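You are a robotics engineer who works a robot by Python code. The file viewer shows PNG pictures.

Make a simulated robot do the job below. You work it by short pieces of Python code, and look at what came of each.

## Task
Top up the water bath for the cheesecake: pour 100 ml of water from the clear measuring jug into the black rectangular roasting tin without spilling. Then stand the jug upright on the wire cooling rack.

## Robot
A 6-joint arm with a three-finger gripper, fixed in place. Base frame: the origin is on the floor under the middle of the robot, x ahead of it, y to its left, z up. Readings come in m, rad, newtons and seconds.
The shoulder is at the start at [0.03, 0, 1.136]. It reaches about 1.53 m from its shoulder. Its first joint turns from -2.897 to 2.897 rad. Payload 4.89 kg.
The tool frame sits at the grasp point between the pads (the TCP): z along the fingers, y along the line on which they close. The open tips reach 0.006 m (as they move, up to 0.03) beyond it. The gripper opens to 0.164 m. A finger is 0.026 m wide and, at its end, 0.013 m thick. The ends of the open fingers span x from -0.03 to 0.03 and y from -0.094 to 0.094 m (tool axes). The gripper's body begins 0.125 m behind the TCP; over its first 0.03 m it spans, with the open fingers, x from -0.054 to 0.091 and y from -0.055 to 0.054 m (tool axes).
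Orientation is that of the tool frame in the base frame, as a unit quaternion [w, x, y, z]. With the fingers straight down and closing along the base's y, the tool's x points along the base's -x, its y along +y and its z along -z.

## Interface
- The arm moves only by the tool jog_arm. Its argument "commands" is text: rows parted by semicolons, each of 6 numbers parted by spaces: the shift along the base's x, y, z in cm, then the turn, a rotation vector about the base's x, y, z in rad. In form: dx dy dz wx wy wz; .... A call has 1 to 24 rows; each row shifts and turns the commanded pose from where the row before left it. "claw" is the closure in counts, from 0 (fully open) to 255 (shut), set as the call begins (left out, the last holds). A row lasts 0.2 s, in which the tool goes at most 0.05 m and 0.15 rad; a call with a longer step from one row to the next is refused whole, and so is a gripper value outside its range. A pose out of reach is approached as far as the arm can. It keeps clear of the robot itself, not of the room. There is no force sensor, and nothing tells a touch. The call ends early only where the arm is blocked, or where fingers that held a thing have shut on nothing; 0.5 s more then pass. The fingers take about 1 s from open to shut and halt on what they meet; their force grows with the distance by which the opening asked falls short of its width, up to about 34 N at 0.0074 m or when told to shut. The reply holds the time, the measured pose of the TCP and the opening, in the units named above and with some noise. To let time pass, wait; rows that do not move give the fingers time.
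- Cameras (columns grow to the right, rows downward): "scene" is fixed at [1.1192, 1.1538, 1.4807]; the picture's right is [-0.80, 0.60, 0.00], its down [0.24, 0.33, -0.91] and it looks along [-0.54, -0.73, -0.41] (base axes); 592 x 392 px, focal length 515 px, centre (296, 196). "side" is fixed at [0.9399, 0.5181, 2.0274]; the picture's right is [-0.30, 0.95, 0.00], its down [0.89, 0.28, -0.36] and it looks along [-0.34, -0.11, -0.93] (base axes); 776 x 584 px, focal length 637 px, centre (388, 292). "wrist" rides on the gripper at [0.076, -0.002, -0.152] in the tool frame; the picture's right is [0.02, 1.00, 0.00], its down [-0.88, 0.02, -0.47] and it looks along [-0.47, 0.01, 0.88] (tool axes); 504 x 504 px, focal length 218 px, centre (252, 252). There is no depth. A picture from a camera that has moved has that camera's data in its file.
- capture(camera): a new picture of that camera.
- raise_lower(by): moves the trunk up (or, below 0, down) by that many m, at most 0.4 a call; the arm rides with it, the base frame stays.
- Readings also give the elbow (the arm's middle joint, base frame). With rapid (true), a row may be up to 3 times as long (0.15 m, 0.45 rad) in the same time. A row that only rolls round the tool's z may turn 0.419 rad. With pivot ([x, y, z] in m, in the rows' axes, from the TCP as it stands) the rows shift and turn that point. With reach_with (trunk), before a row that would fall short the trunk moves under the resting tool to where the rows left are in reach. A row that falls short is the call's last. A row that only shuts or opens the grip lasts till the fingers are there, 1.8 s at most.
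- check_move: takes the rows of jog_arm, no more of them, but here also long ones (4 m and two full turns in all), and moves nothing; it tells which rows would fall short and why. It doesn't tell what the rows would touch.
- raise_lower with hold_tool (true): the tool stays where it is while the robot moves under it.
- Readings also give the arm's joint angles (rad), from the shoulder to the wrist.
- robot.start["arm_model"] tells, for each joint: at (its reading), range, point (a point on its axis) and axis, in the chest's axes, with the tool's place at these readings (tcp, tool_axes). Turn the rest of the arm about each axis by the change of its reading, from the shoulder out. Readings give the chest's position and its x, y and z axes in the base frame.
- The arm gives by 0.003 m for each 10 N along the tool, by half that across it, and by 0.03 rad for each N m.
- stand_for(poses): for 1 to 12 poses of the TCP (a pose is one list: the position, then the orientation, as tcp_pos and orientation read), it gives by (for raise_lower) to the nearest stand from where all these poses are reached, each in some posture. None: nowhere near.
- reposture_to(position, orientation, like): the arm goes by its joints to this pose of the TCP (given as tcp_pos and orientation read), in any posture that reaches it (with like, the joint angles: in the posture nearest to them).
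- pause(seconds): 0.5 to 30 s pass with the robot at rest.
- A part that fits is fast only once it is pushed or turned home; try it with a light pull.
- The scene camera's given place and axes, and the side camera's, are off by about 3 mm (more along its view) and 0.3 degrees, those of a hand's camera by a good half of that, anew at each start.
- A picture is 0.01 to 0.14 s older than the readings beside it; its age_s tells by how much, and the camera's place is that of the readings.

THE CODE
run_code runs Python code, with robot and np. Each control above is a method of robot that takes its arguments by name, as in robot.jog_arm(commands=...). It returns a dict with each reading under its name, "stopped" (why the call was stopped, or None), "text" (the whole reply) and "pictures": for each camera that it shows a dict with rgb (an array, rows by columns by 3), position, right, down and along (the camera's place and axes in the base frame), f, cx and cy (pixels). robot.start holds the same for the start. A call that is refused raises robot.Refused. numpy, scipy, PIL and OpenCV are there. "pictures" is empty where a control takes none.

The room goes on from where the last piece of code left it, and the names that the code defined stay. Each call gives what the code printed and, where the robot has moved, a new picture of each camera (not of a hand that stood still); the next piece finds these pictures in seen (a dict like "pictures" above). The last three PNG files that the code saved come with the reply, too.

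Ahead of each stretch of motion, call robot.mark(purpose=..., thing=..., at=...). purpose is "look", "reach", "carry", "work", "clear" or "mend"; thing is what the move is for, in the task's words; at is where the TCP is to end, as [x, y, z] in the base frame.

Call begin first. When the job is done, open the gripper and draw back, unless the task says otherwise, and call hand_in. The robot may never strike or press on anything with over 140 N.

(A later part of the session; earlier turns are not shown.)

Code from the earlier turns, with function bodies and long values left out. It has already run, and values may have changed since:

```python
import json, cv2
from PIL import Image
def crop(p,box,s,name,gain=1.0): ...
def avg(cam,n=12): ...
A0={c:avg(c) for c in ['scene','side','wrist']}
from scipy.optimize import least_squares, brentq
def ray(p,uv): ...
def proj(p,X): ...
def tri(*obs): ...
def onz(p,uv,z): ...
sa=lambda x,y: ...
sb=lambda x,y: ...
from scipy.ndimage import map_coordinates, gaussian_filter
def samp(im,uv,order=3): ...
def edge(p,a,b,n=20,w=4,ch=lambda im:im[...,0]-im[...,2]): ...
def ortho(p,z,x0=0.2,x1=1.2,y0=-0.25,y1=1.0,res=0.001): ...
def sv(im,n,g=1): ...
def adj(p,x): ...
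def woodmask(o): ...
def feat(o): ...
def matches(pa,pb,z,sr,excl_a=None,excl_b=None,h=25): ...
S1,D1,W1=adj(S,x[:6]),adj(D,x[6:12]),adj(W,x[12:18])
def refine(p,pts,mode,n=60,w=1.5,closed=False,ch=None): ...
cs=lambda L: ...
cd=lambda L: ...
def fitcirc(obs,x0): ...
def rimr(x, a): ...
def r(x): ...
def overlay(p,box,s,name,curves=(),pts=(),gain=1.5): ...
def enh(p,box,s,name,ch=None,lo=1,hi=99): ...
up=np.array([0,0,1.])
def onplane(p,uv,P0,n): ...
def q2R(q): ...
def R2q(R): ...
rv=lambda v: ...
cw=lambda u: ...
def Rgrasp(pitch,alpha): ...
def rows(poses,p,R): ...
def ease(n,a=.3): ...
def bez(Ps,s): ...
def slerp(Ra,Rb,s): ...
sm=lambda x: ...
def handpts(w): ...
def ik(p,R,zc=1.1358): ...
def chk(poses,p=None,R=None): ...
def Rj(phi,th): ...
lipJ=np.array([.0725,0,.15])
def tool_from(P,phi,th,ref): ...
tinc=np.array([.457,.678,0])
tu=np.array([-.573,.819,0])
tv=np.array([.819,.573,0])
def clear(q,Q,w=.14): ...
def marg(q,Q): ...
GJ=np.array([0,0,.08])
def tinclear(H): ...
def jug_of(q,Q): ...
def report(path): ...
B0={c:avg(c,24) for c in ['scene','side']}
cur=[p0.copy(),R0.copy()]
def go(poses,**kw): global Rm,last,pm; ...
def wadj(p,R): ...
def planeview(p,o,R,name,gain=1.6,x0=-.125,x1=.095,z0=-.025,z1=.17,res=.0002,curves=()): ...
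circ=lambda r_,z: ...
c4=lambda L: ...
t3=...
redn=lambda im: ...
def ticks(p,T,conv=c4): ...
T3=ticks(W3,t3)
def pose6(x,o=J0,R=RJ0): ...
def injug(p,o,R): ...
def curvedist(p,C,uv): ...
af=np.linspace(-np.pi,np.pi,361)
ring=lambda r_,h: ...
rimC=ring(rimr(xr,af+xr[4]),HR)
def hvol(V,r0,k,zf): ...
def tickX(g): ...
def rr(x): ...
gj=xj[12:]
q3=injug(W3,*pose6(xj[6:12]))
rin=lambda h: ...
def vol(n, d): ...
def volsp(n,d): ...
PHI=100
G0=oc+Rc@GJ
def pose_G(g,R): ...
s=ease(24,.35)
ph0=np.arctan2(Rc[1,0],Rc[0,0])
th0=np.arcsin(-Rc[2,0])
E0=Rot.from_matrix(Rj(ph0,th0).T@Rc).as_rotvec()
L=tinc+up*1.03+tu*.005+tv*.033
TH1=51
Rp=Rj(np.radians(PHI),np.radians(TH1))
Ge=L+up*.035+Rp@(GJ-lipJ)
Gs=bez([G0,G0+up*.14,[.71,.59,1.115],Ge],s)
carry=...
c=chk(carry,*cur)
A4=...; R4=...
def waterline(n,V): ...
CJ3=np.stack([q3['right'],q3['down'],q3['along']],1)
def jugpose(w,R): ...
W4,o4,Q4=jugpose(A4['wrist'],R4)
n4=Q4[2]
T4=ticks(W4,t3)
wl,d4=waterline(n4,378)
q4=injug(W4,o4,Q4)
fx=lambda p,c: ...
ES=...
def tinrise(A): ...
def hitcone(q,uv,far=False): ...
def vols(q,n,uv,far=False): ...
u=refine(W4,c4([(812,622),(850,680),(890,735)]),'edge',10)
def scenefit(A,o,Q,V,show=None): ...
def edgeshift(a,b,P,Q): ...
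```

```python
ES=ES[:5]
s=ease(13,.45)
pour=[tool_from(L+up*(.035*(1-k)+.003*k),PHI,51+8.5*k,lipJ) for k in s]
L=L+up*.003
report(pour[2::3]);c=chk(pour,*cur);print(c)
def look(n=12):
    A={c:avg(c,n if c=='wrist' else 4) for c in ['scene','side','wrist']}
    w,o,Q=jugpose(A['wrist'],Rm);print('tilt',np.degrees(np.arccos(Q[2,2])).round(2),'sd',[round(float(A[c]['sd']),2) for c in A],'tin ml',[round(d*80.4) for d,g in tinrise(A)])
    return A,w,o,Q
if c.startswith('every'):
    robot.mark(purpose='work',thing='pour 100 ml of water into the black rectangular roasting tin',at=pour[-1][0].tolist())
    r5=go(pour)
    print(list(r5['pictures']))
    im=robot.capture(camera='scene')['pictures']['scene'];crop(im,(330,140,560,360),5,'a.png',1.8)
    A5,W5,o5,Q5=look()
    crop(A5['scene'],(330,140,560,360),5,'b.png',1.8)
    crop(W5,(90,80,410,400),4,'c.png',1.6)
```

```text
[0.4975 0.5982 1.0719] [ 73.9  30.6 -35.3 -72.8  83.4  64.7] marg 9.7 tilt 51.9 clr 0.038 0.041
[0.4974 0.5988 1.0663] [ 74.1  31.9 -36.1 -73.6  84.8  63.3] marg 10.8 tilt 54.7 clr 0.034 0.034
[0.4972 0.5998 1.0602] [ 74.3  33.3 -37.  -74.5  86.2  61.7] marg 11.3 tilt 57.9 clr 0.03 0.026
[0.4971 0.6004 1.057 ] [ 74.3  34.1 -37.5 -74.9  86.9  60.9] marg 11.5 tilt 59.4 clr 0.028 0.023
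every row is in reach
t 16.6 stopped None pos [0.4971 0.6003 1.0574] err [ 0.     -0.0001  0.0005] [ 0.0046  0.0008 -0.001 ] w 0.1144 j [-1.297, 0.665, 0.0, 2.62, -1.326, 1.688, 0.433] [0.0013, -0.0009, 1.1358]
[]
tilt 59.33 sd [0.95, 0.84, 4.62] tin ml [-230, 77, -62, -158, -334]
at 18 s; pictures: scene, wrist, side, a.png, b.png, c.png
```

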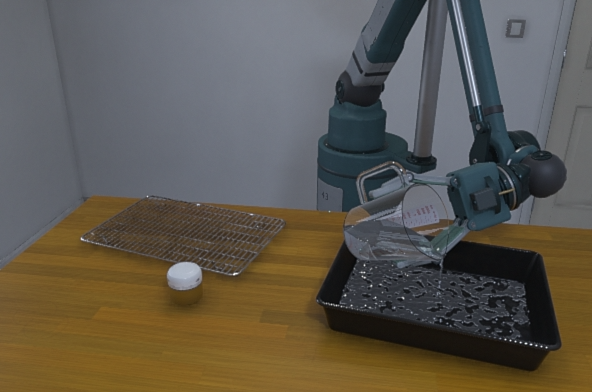

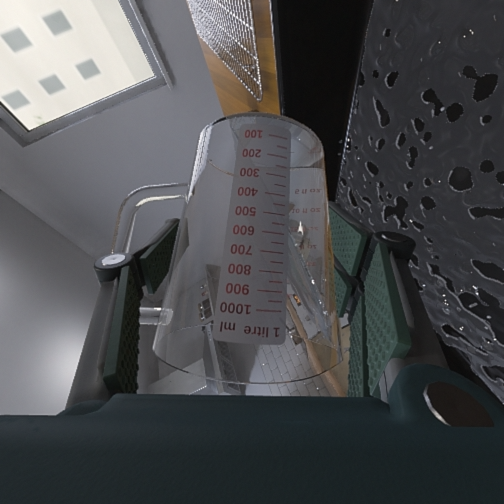

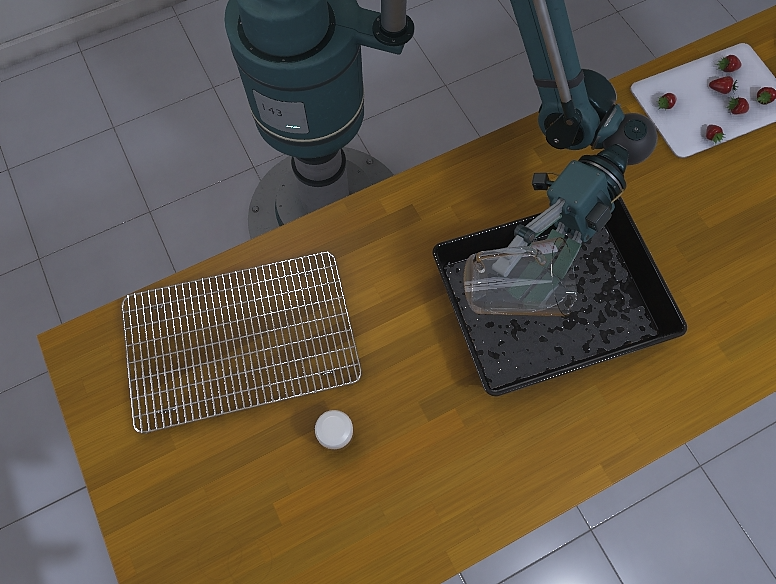

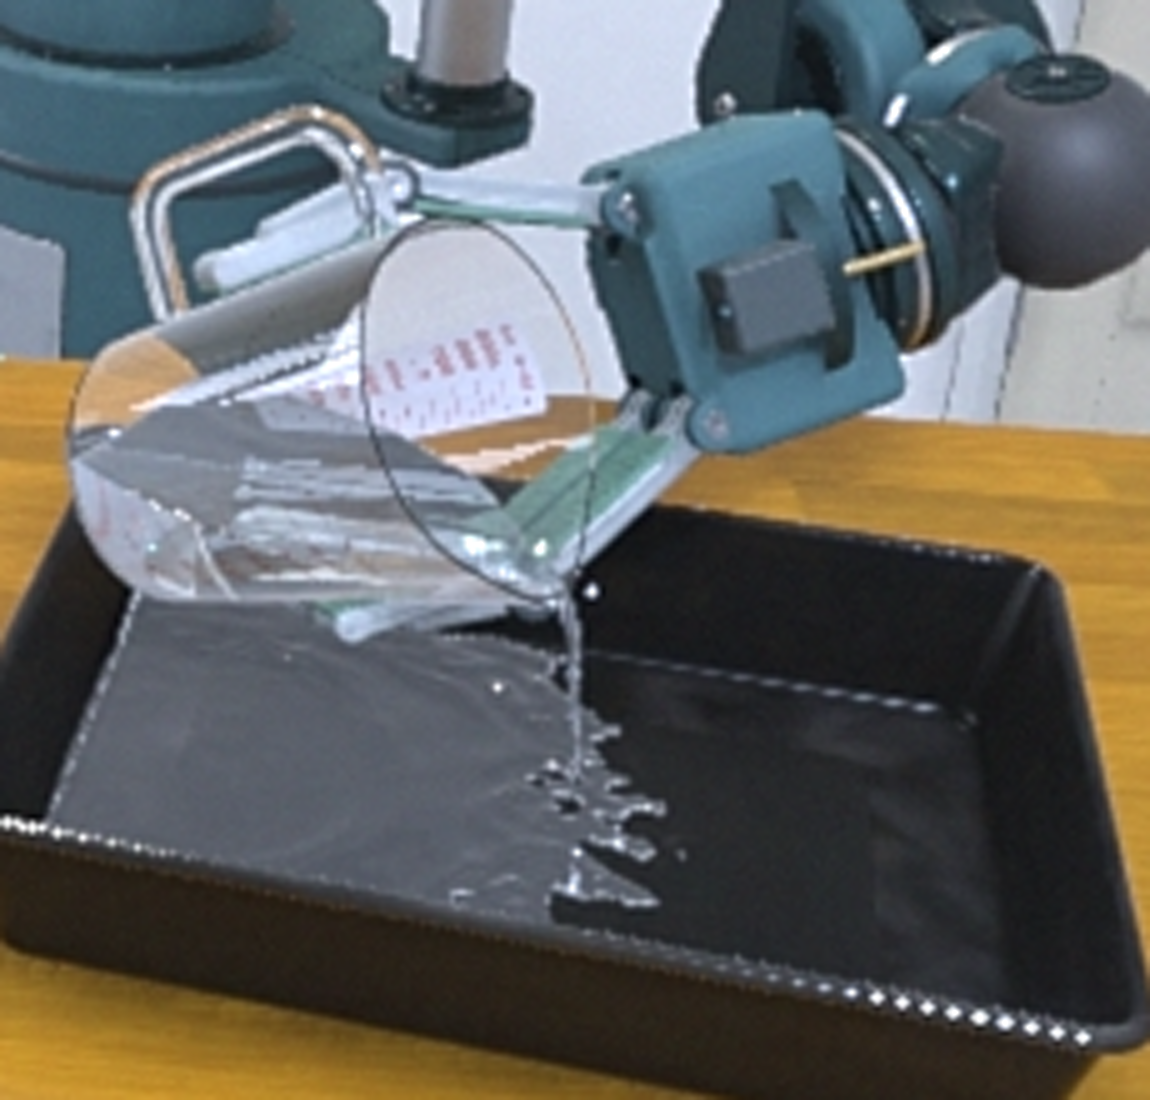

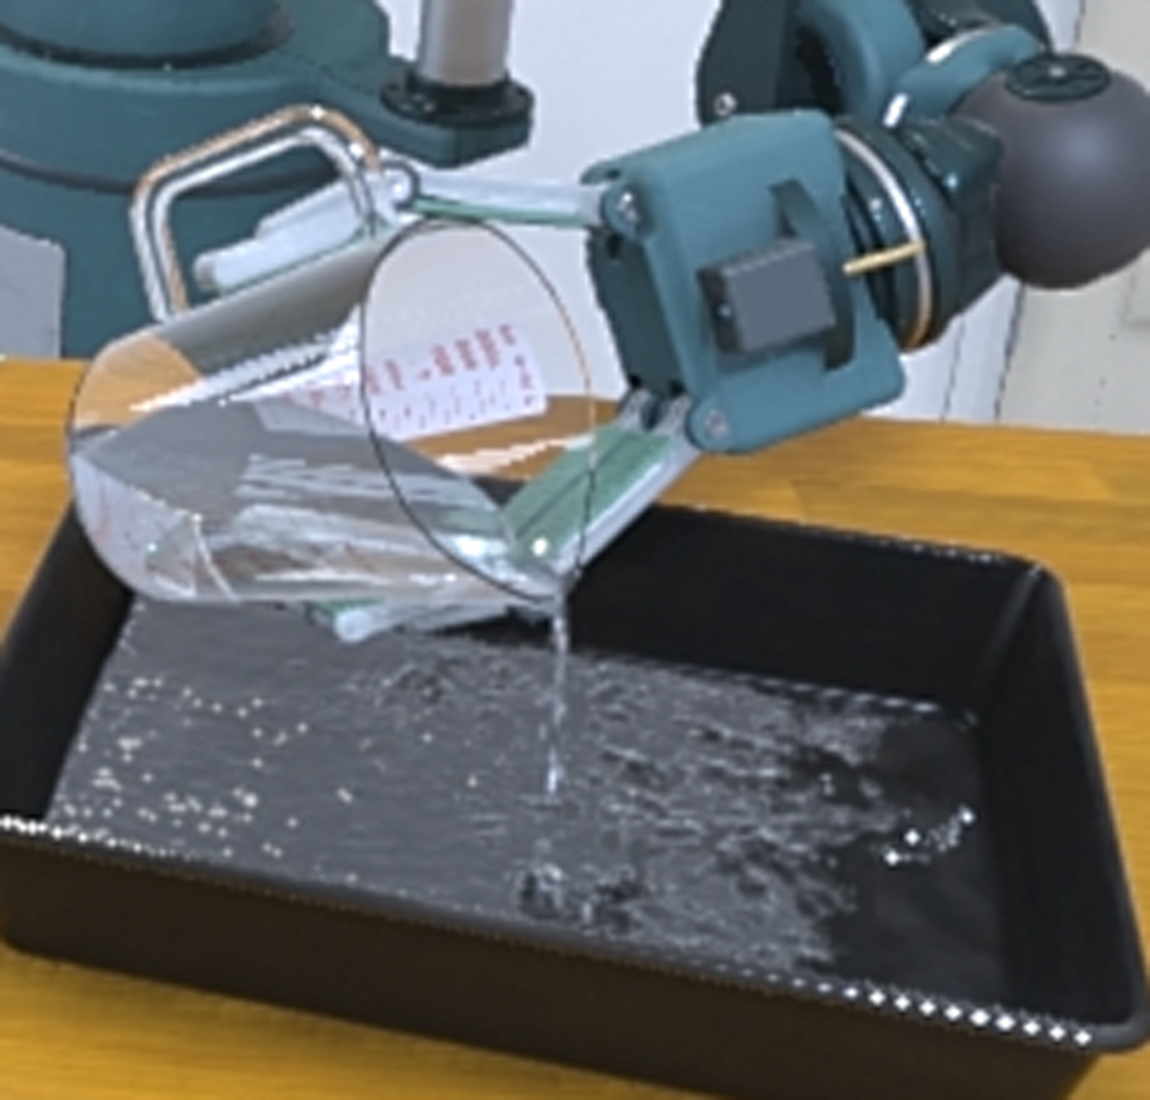

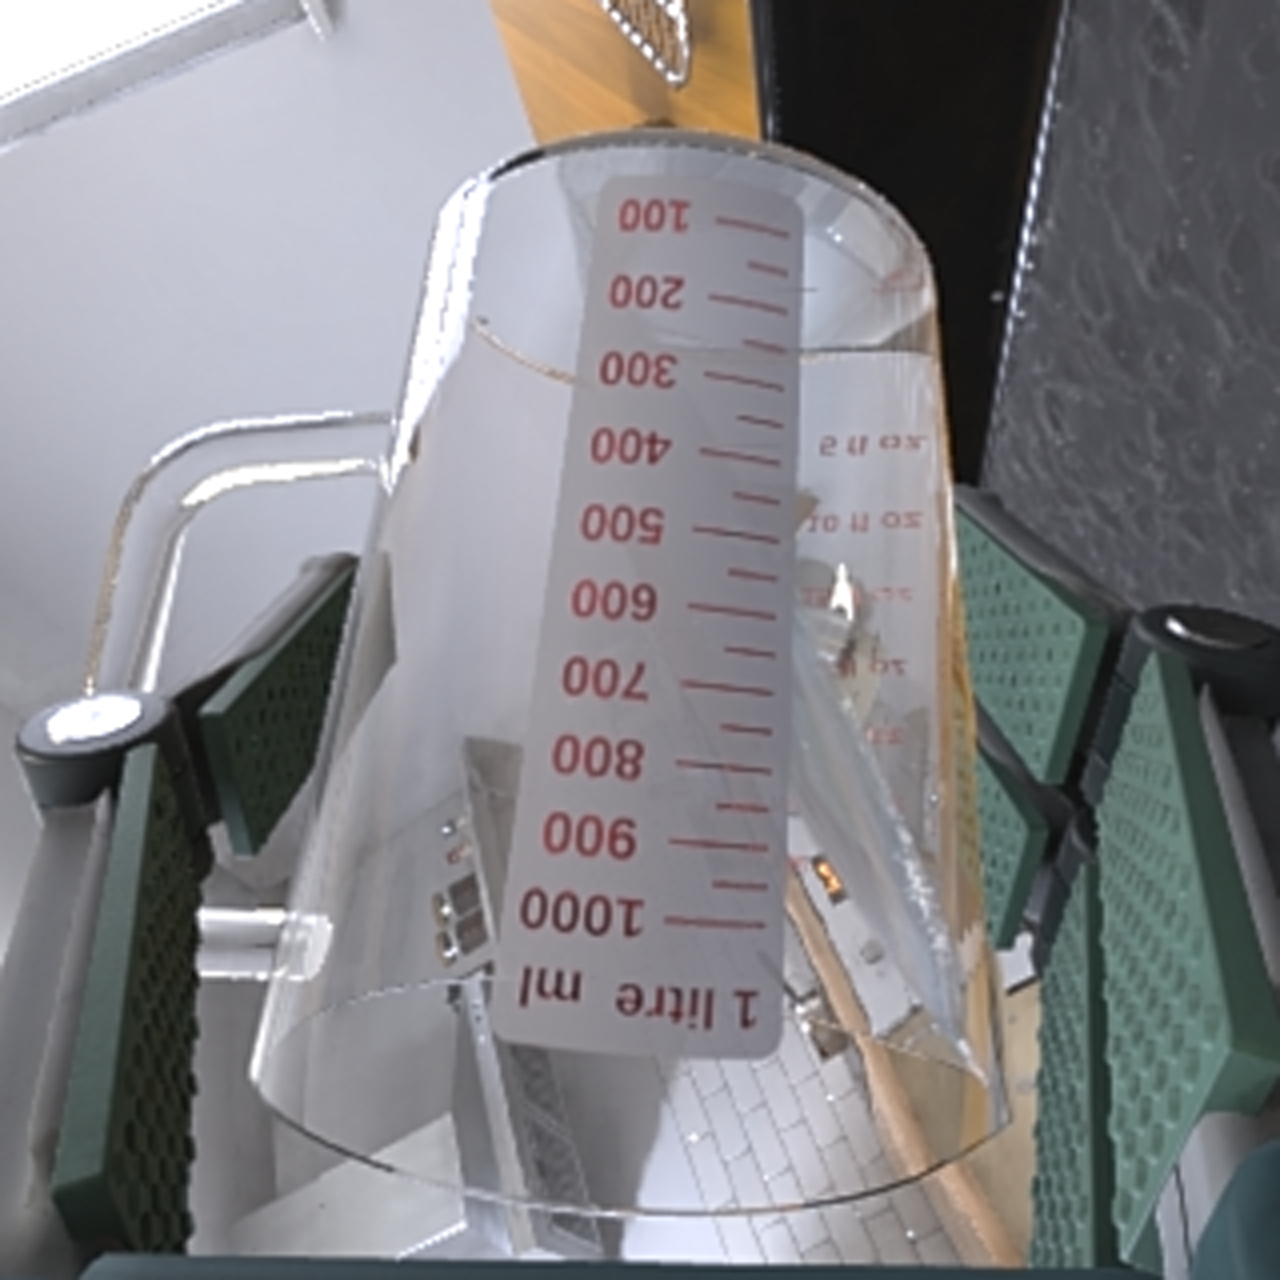

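```python
r_=robot.pause(seconds=3);print(r_['t'])
A6,W6,o6,Q6=look()
qs6=scenefit(A6,o6,Q6,325,'a.png')
enh(W6,(215,110,345,330),6,'b.png',None,10,92)
crop(A6['scene'],(330,140,560,360),5,'c.png',1.8)
```

```text
24.4
tilt 59.33 sd [0.96, 0.86, 5.59] tin ml [-127, 50, -10, -30, -158]
rim off [-0.001   0.0025] 0.1 scene V [334. 335. 334. 335. 336. 335. 334. 333. 333. 331. 331. 332. 333. 338. 336. 340. 340. 336. 335. 336. 336. 336. 339. 351. 342. 384. 286. 264.]
at 25 s; pictures: scene, wrist, side, a.png, b.png, c.png
```

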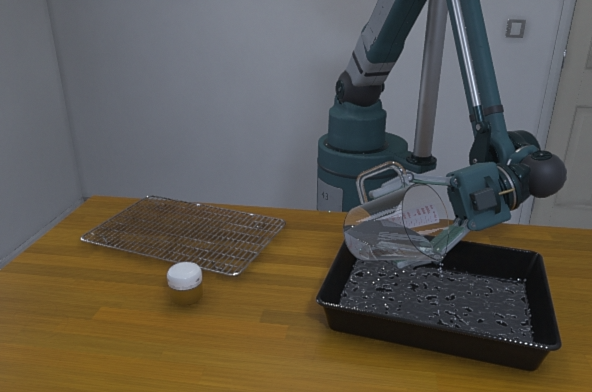

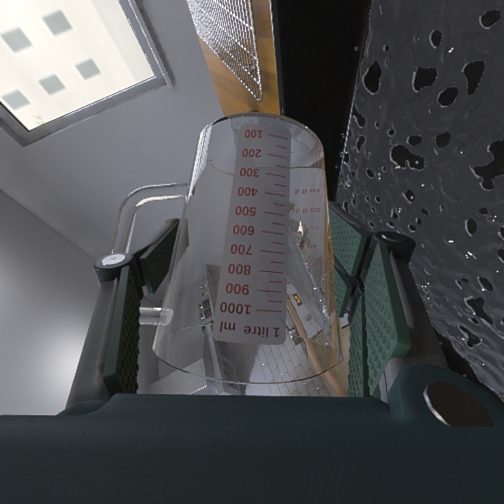

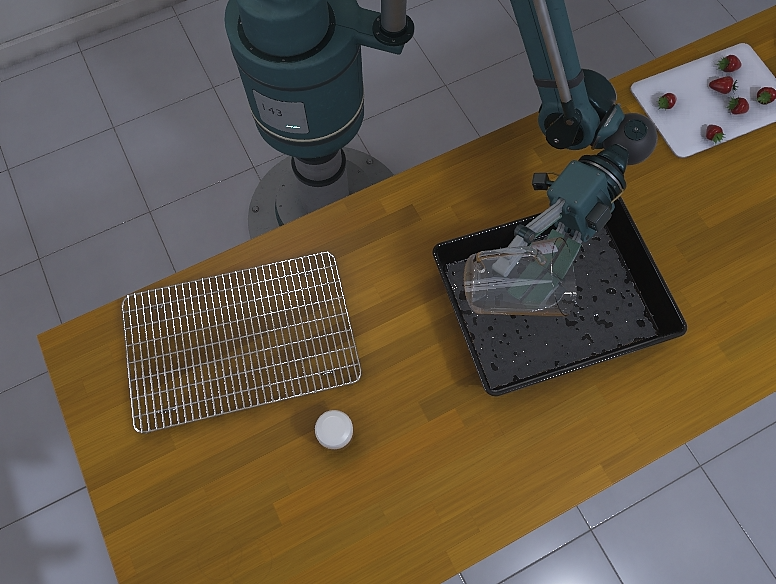

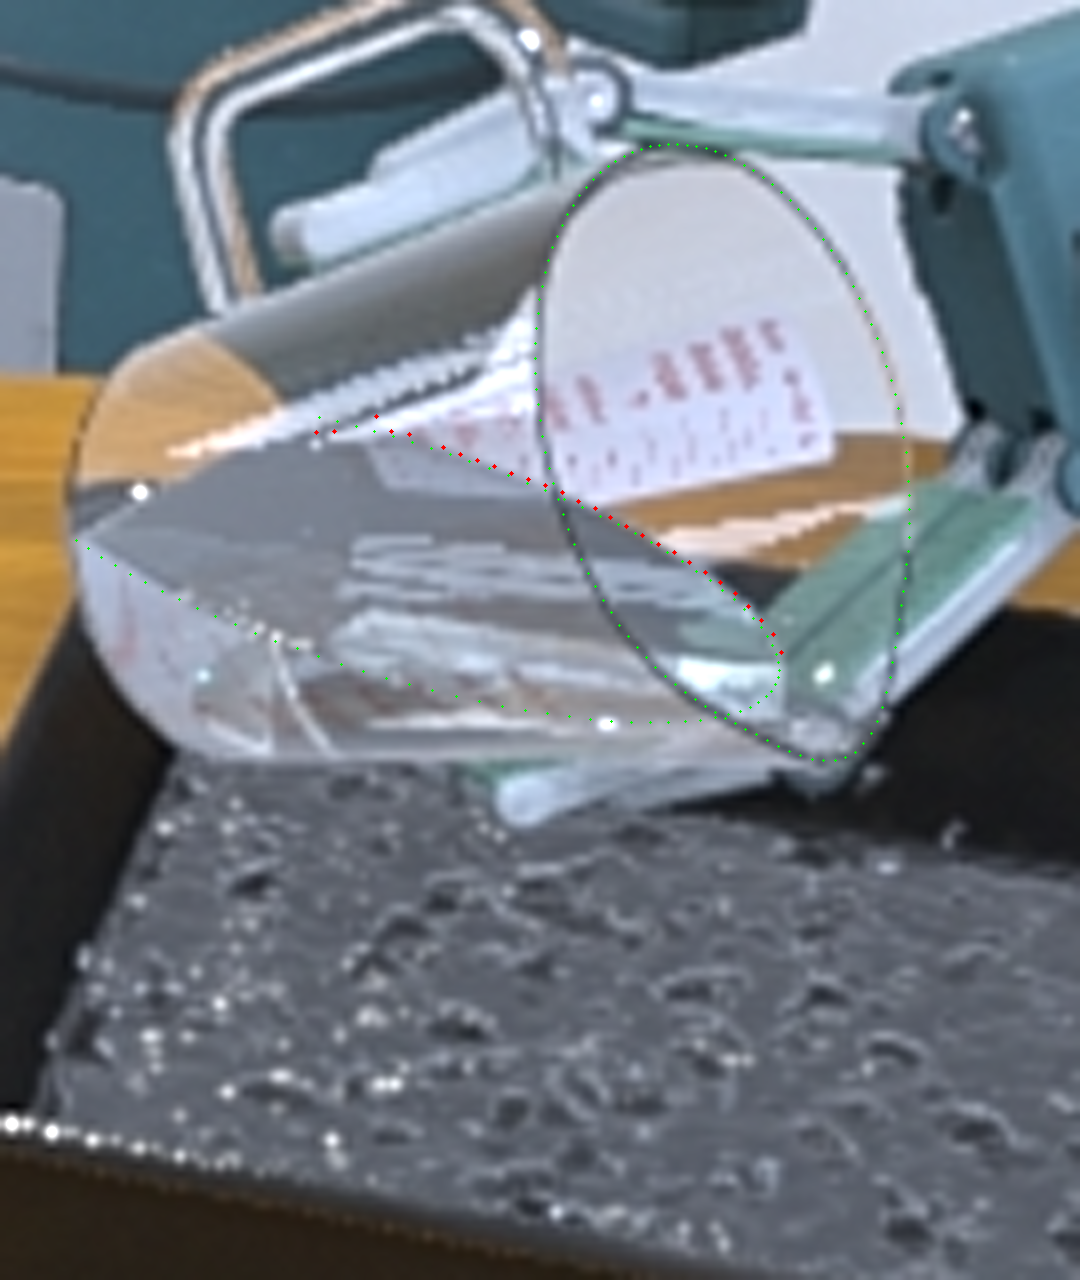

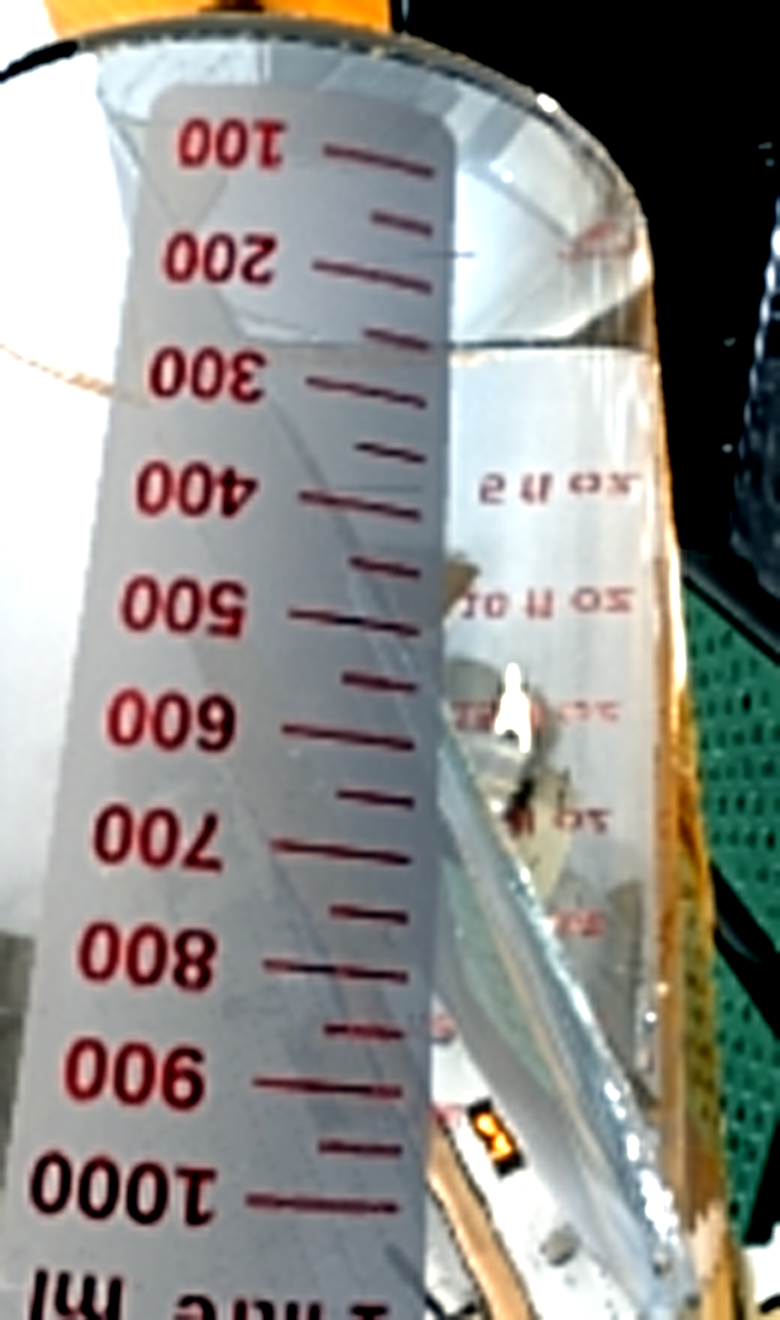

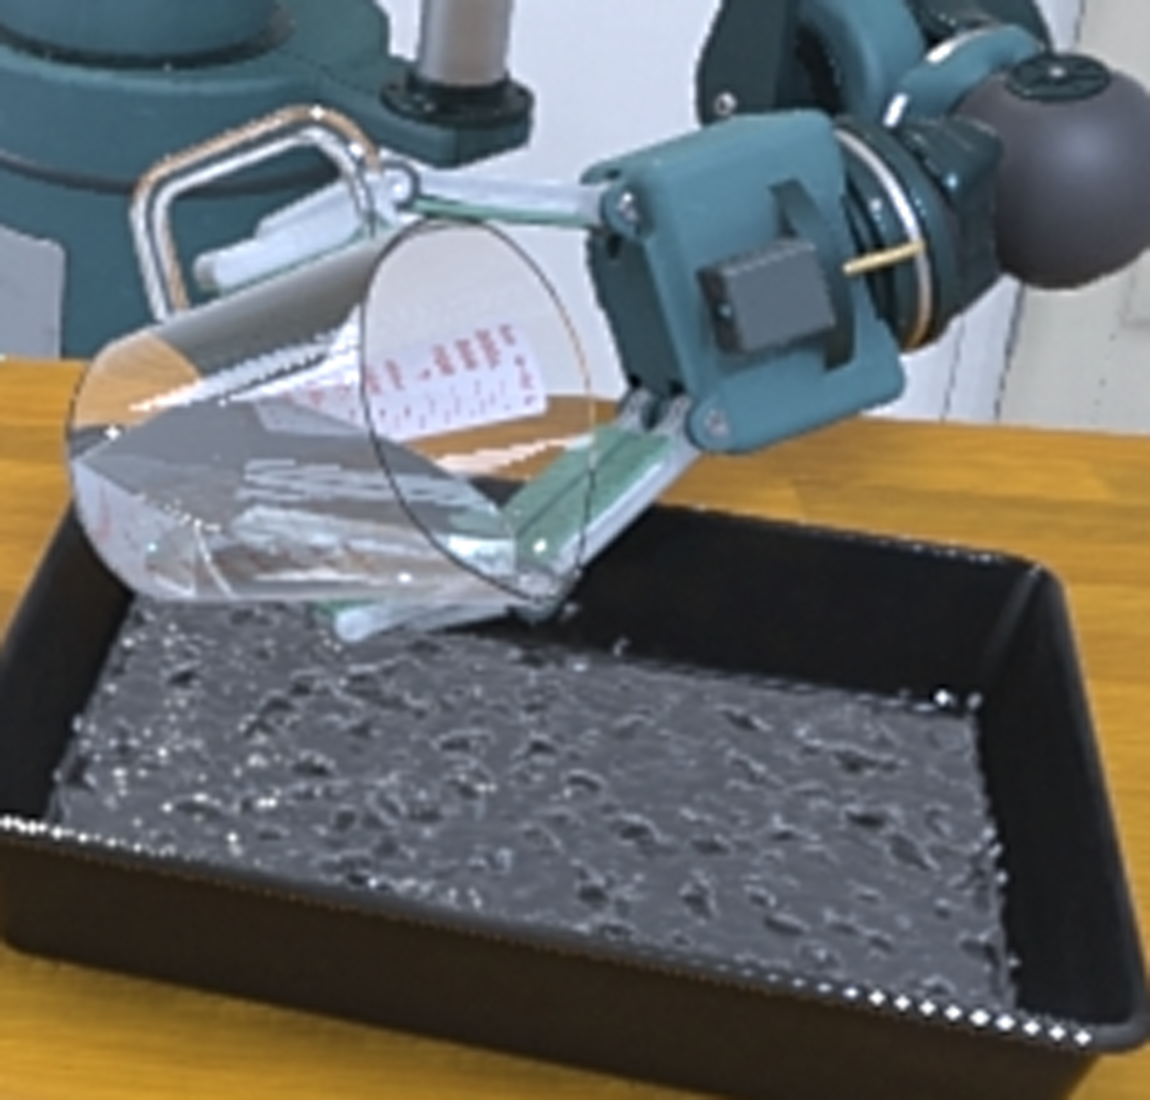

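```python
def wristV(w,o,Q,name=None,Vs=np.arange(230,420,2.)):
    q=injug(w,o,Q);n=Q[2];g=w['rgb'].mean(2)
    red=cv2.dilate(((w['rgb'][...,0]-w['rgb'][...,1])>7).astype(np.uint8),np.ones((3,3),np.uint8)).astype(float)
    hs=np.arange(.004,.125,.0005);M=[];K=[]
    for V in Vs:
        d=brentq(lambda d:vol(n,d)-V,-.1,.2);s_=np.hypot(n[0],n[1]);a0=np.arctan2(-n[1],-n[0])
        a=a0+np.arccos(np.clip((n[2]*hs-d)/s_/rin(hs),-1,1));uv=proj(q,np.c_[rin(hs)*np.cos(a),rin(hs)*np.sin(a),hs]);M.append(uv)
    M=np.array(M);G=samp(g,M);K=samp(red,M,1)>.3
    return Vs,hs,G,K
def showV(items,name):
    out=[]
    for w,o,Q in items:
        Vs,hs,G,K=wristV(w,o,Q)
        E=G-gaussian_filter(G*~K,(12,1))/np.maximum(gaussian_filter(1.*~K,(12,1)),1e-3)
        im=np.clip(128+E*22,0,255);im[K]=128
        im=cv2.resize(im.astype(np.uint8),None,fx=5,fy=4,interpolation=cv2.INTER_LINEAR);im=np.dstack([im]*3).copy()
        for V in range(240,420,20):
            y=int((V-230)/2*4+2);im[y,::12]=[255,0,0];cv2.putText(im,str(V),(0,y+4),0,.45,(255,255,0))
        out.append(im);out.append(im[:6]*0)
        m=(hs>.02)&(hs<.065);pr=(E*~K)[:,m].sum(1)/np.maximum((~K)[:,m].sum(1),1);print('dark line at',Vs[pr.argmin()])
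    Image.fromarray(np.vstack(out)).save(name)
A7,W7,o7,Q7=look(16)
qs7=scenefit(A7,o7,Q7,330,'b.png')
showV([(W4,o4,Q4),(W6,o6,Q6),(W7,o7,Q7)],'a.png')
crop(A7['side'],(420,170,700,400),4,'c.png',1.8)
```

```text
tilt 59.33 sd [0.98, 0.84, 5.44] tin ml [-199, 46, -43, -266, -227]
rim off [-0.0009  0.0026] 0.1 scene V [329. 331. 333. 335. 335. 334. 334. 327. 326. 327. 327. 328. 337. 334. 337. 335. 335. 333. 330. 330. 331. 331. 341. 387. 288. 304. 375.]
dark line at 378.0
dark line at 346.0
dark line at 342.0
at 29 s; pictures: b.png, a.png, c.png
```

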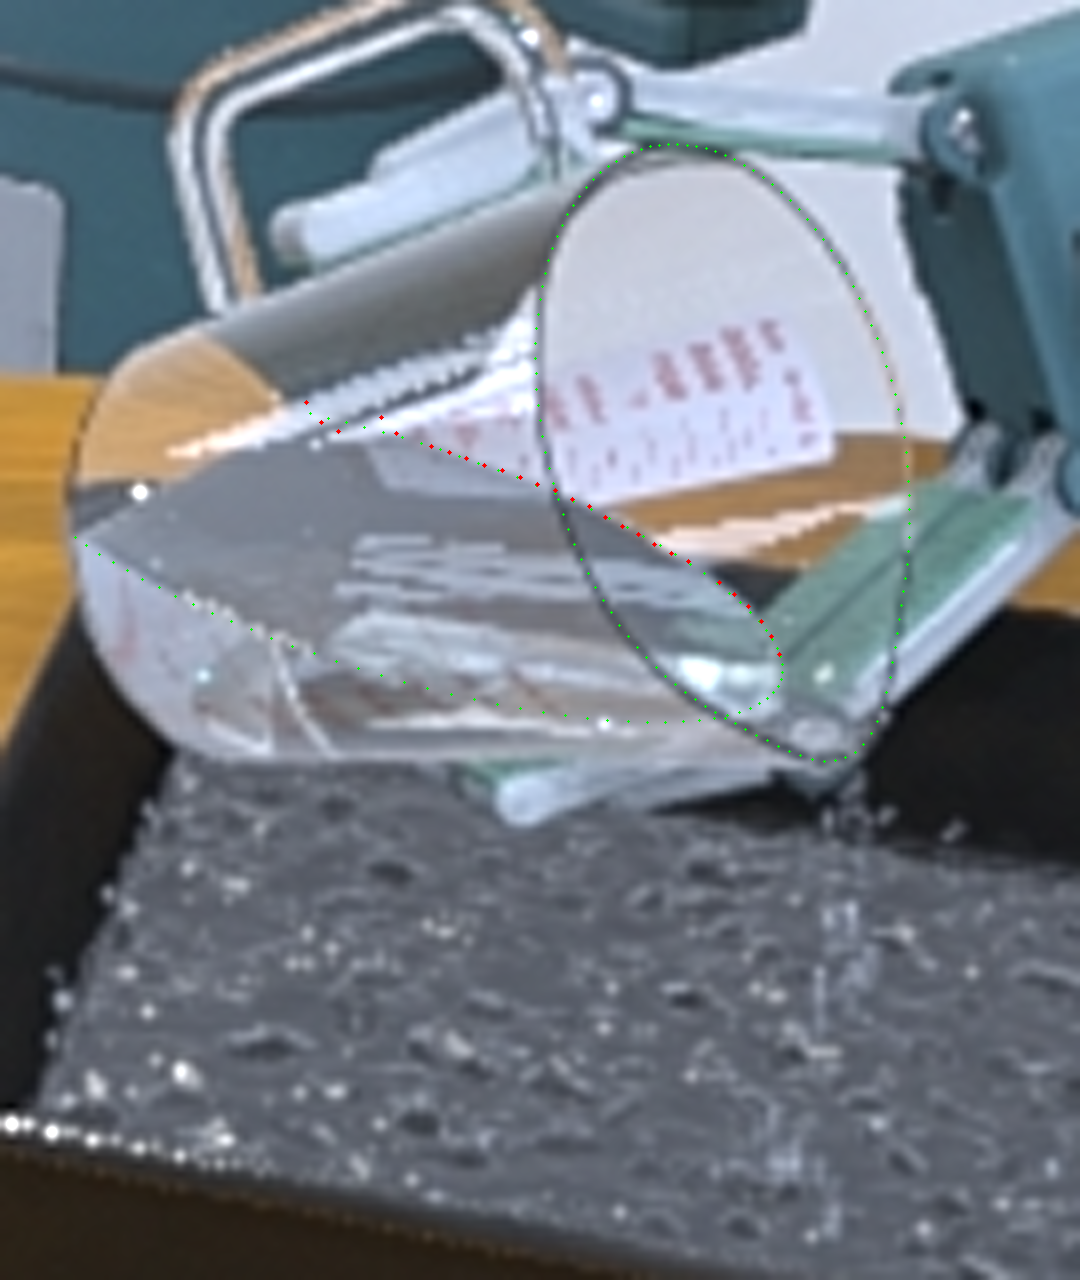

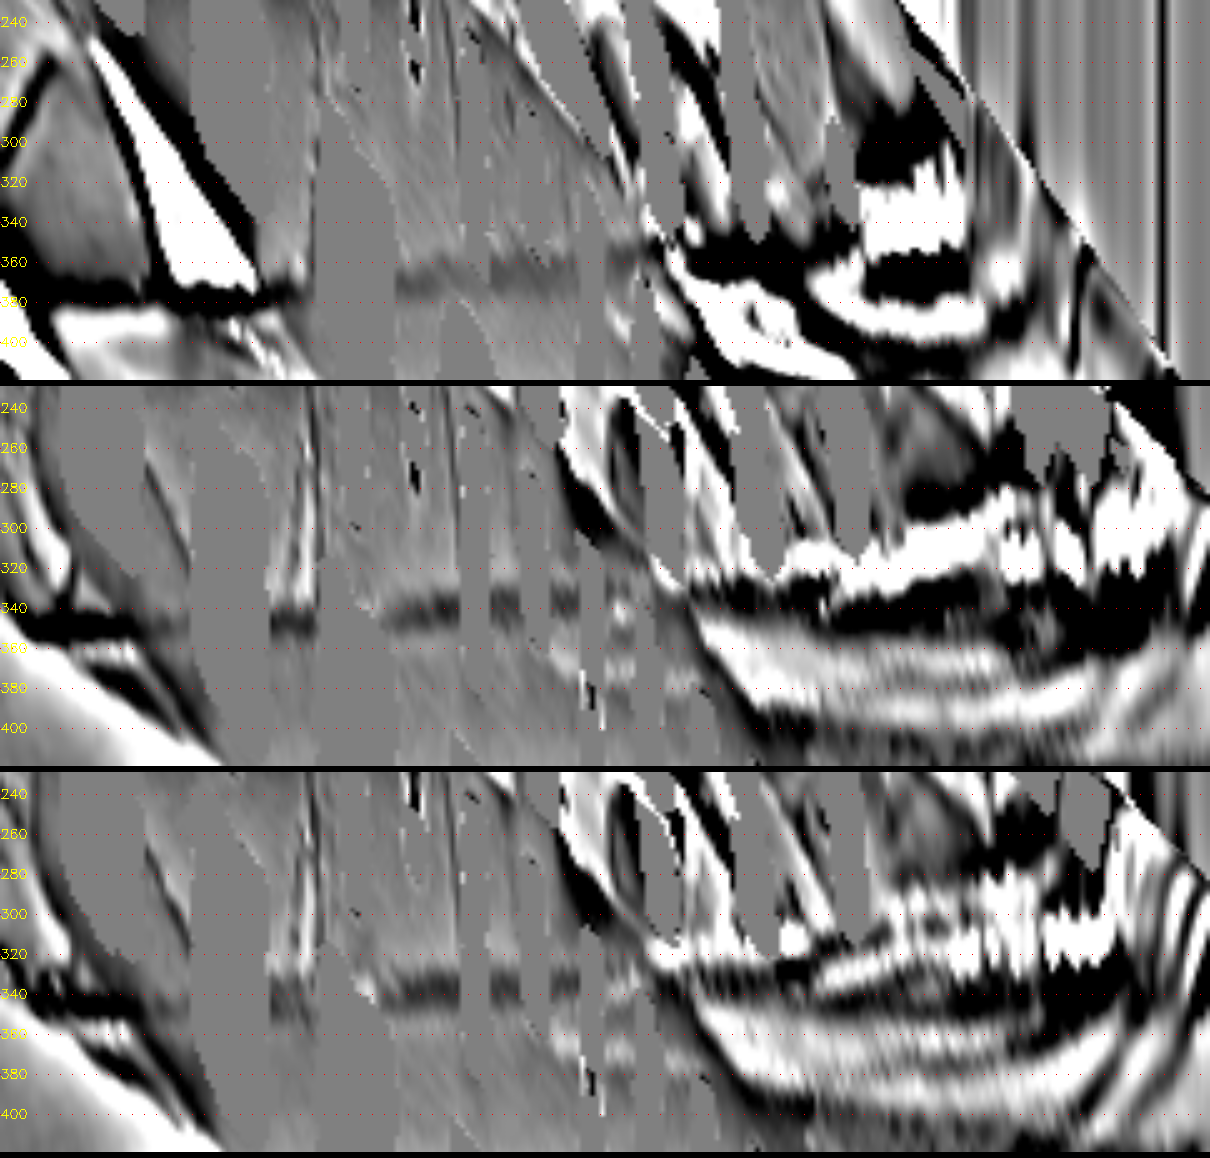

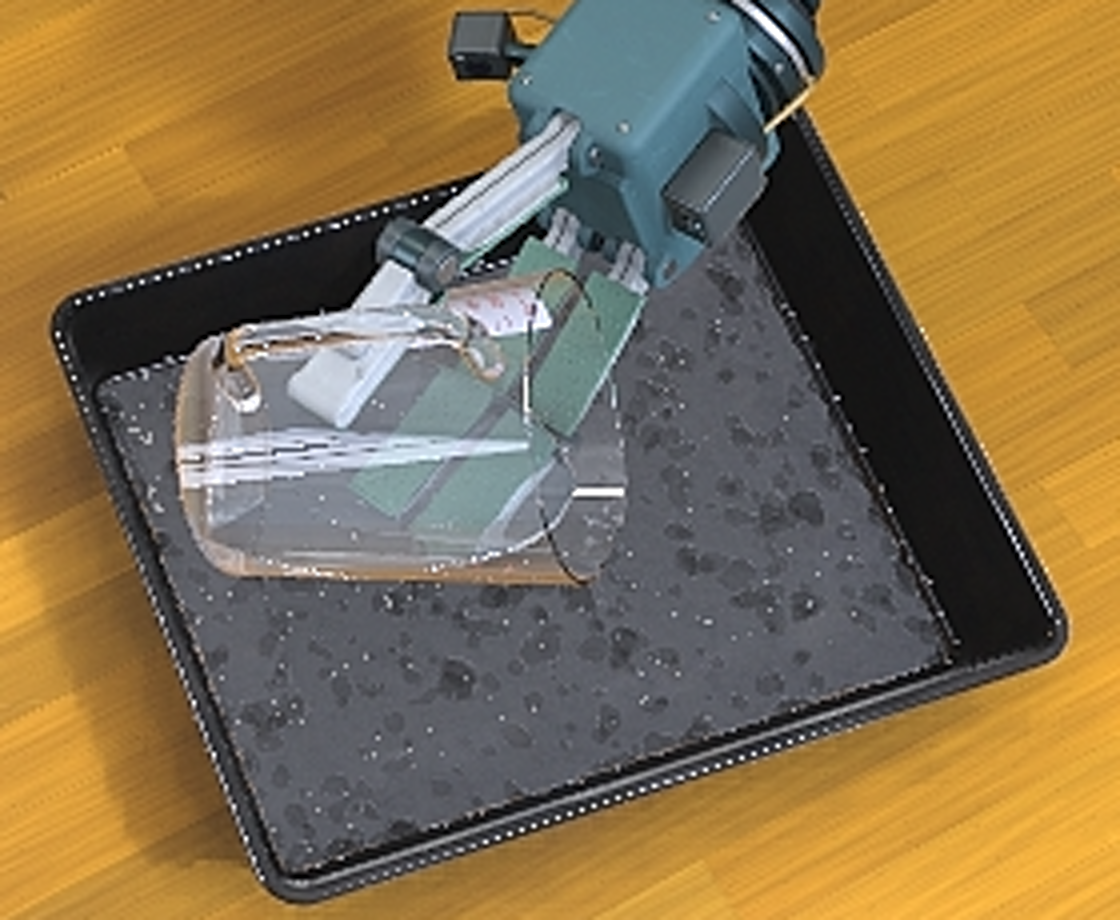

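```python
pour2=[tool_from(L-up*.004*k,PHI,59.5+3.0*k,lipJ) for k in ease(7,.45)];L=L-up*.004
robot.mark(purpose='work',thing='pour 100 ml of water into the black rectangular roasting tin',at=pour2[-1][0].tolist())
go(pour2)
im8=robot.capture(camera='scene')['pictures']['scene']
print(robot.pause(seconds=2.5)['t'])
A8,W8,o8,Q8=look(12)
qs8=scenefit(A8,o8,Q8,272,'b.png')
showV([(W5,o5,Q5),(W7,o7,Q7),(W8,o8,Q8)],'a.png')
crop(im8,(330,140,560,360),5,'c.png',1.8)
```

```text
t 30.8 stopped None pos [0.4971 0.6021 1.0579] err [ 0.0003  0.0003 -0.0003] [ 0.0002  0.0005 -0.0017] w 0.1144 j [-1.3, 0.681, 0.0, 2.627, -1.356, 1.7, 0.386] [0.0013, -0.0009, 1.1358]
33.3
tilt 62.31 sd [0.85, 0.75, 5.8] tin ml [-109, 17, -129, -271, -43]
rim off [-0.0013  0.0028] 0.1 scene V [283. 283. 280. 279. 280. 282. 282. 282. 287. 282. 279. 277. 278. 283. 281. 280. 284. 285. 284. 285. 285. 291. 290. 277. 269. 225. 226. 257.]
dark line at 348.0
dark line at 342.0
dark line at 290.0
at 34 s; pictures: scene, wrist, side, b.png, a.png, c.png
```

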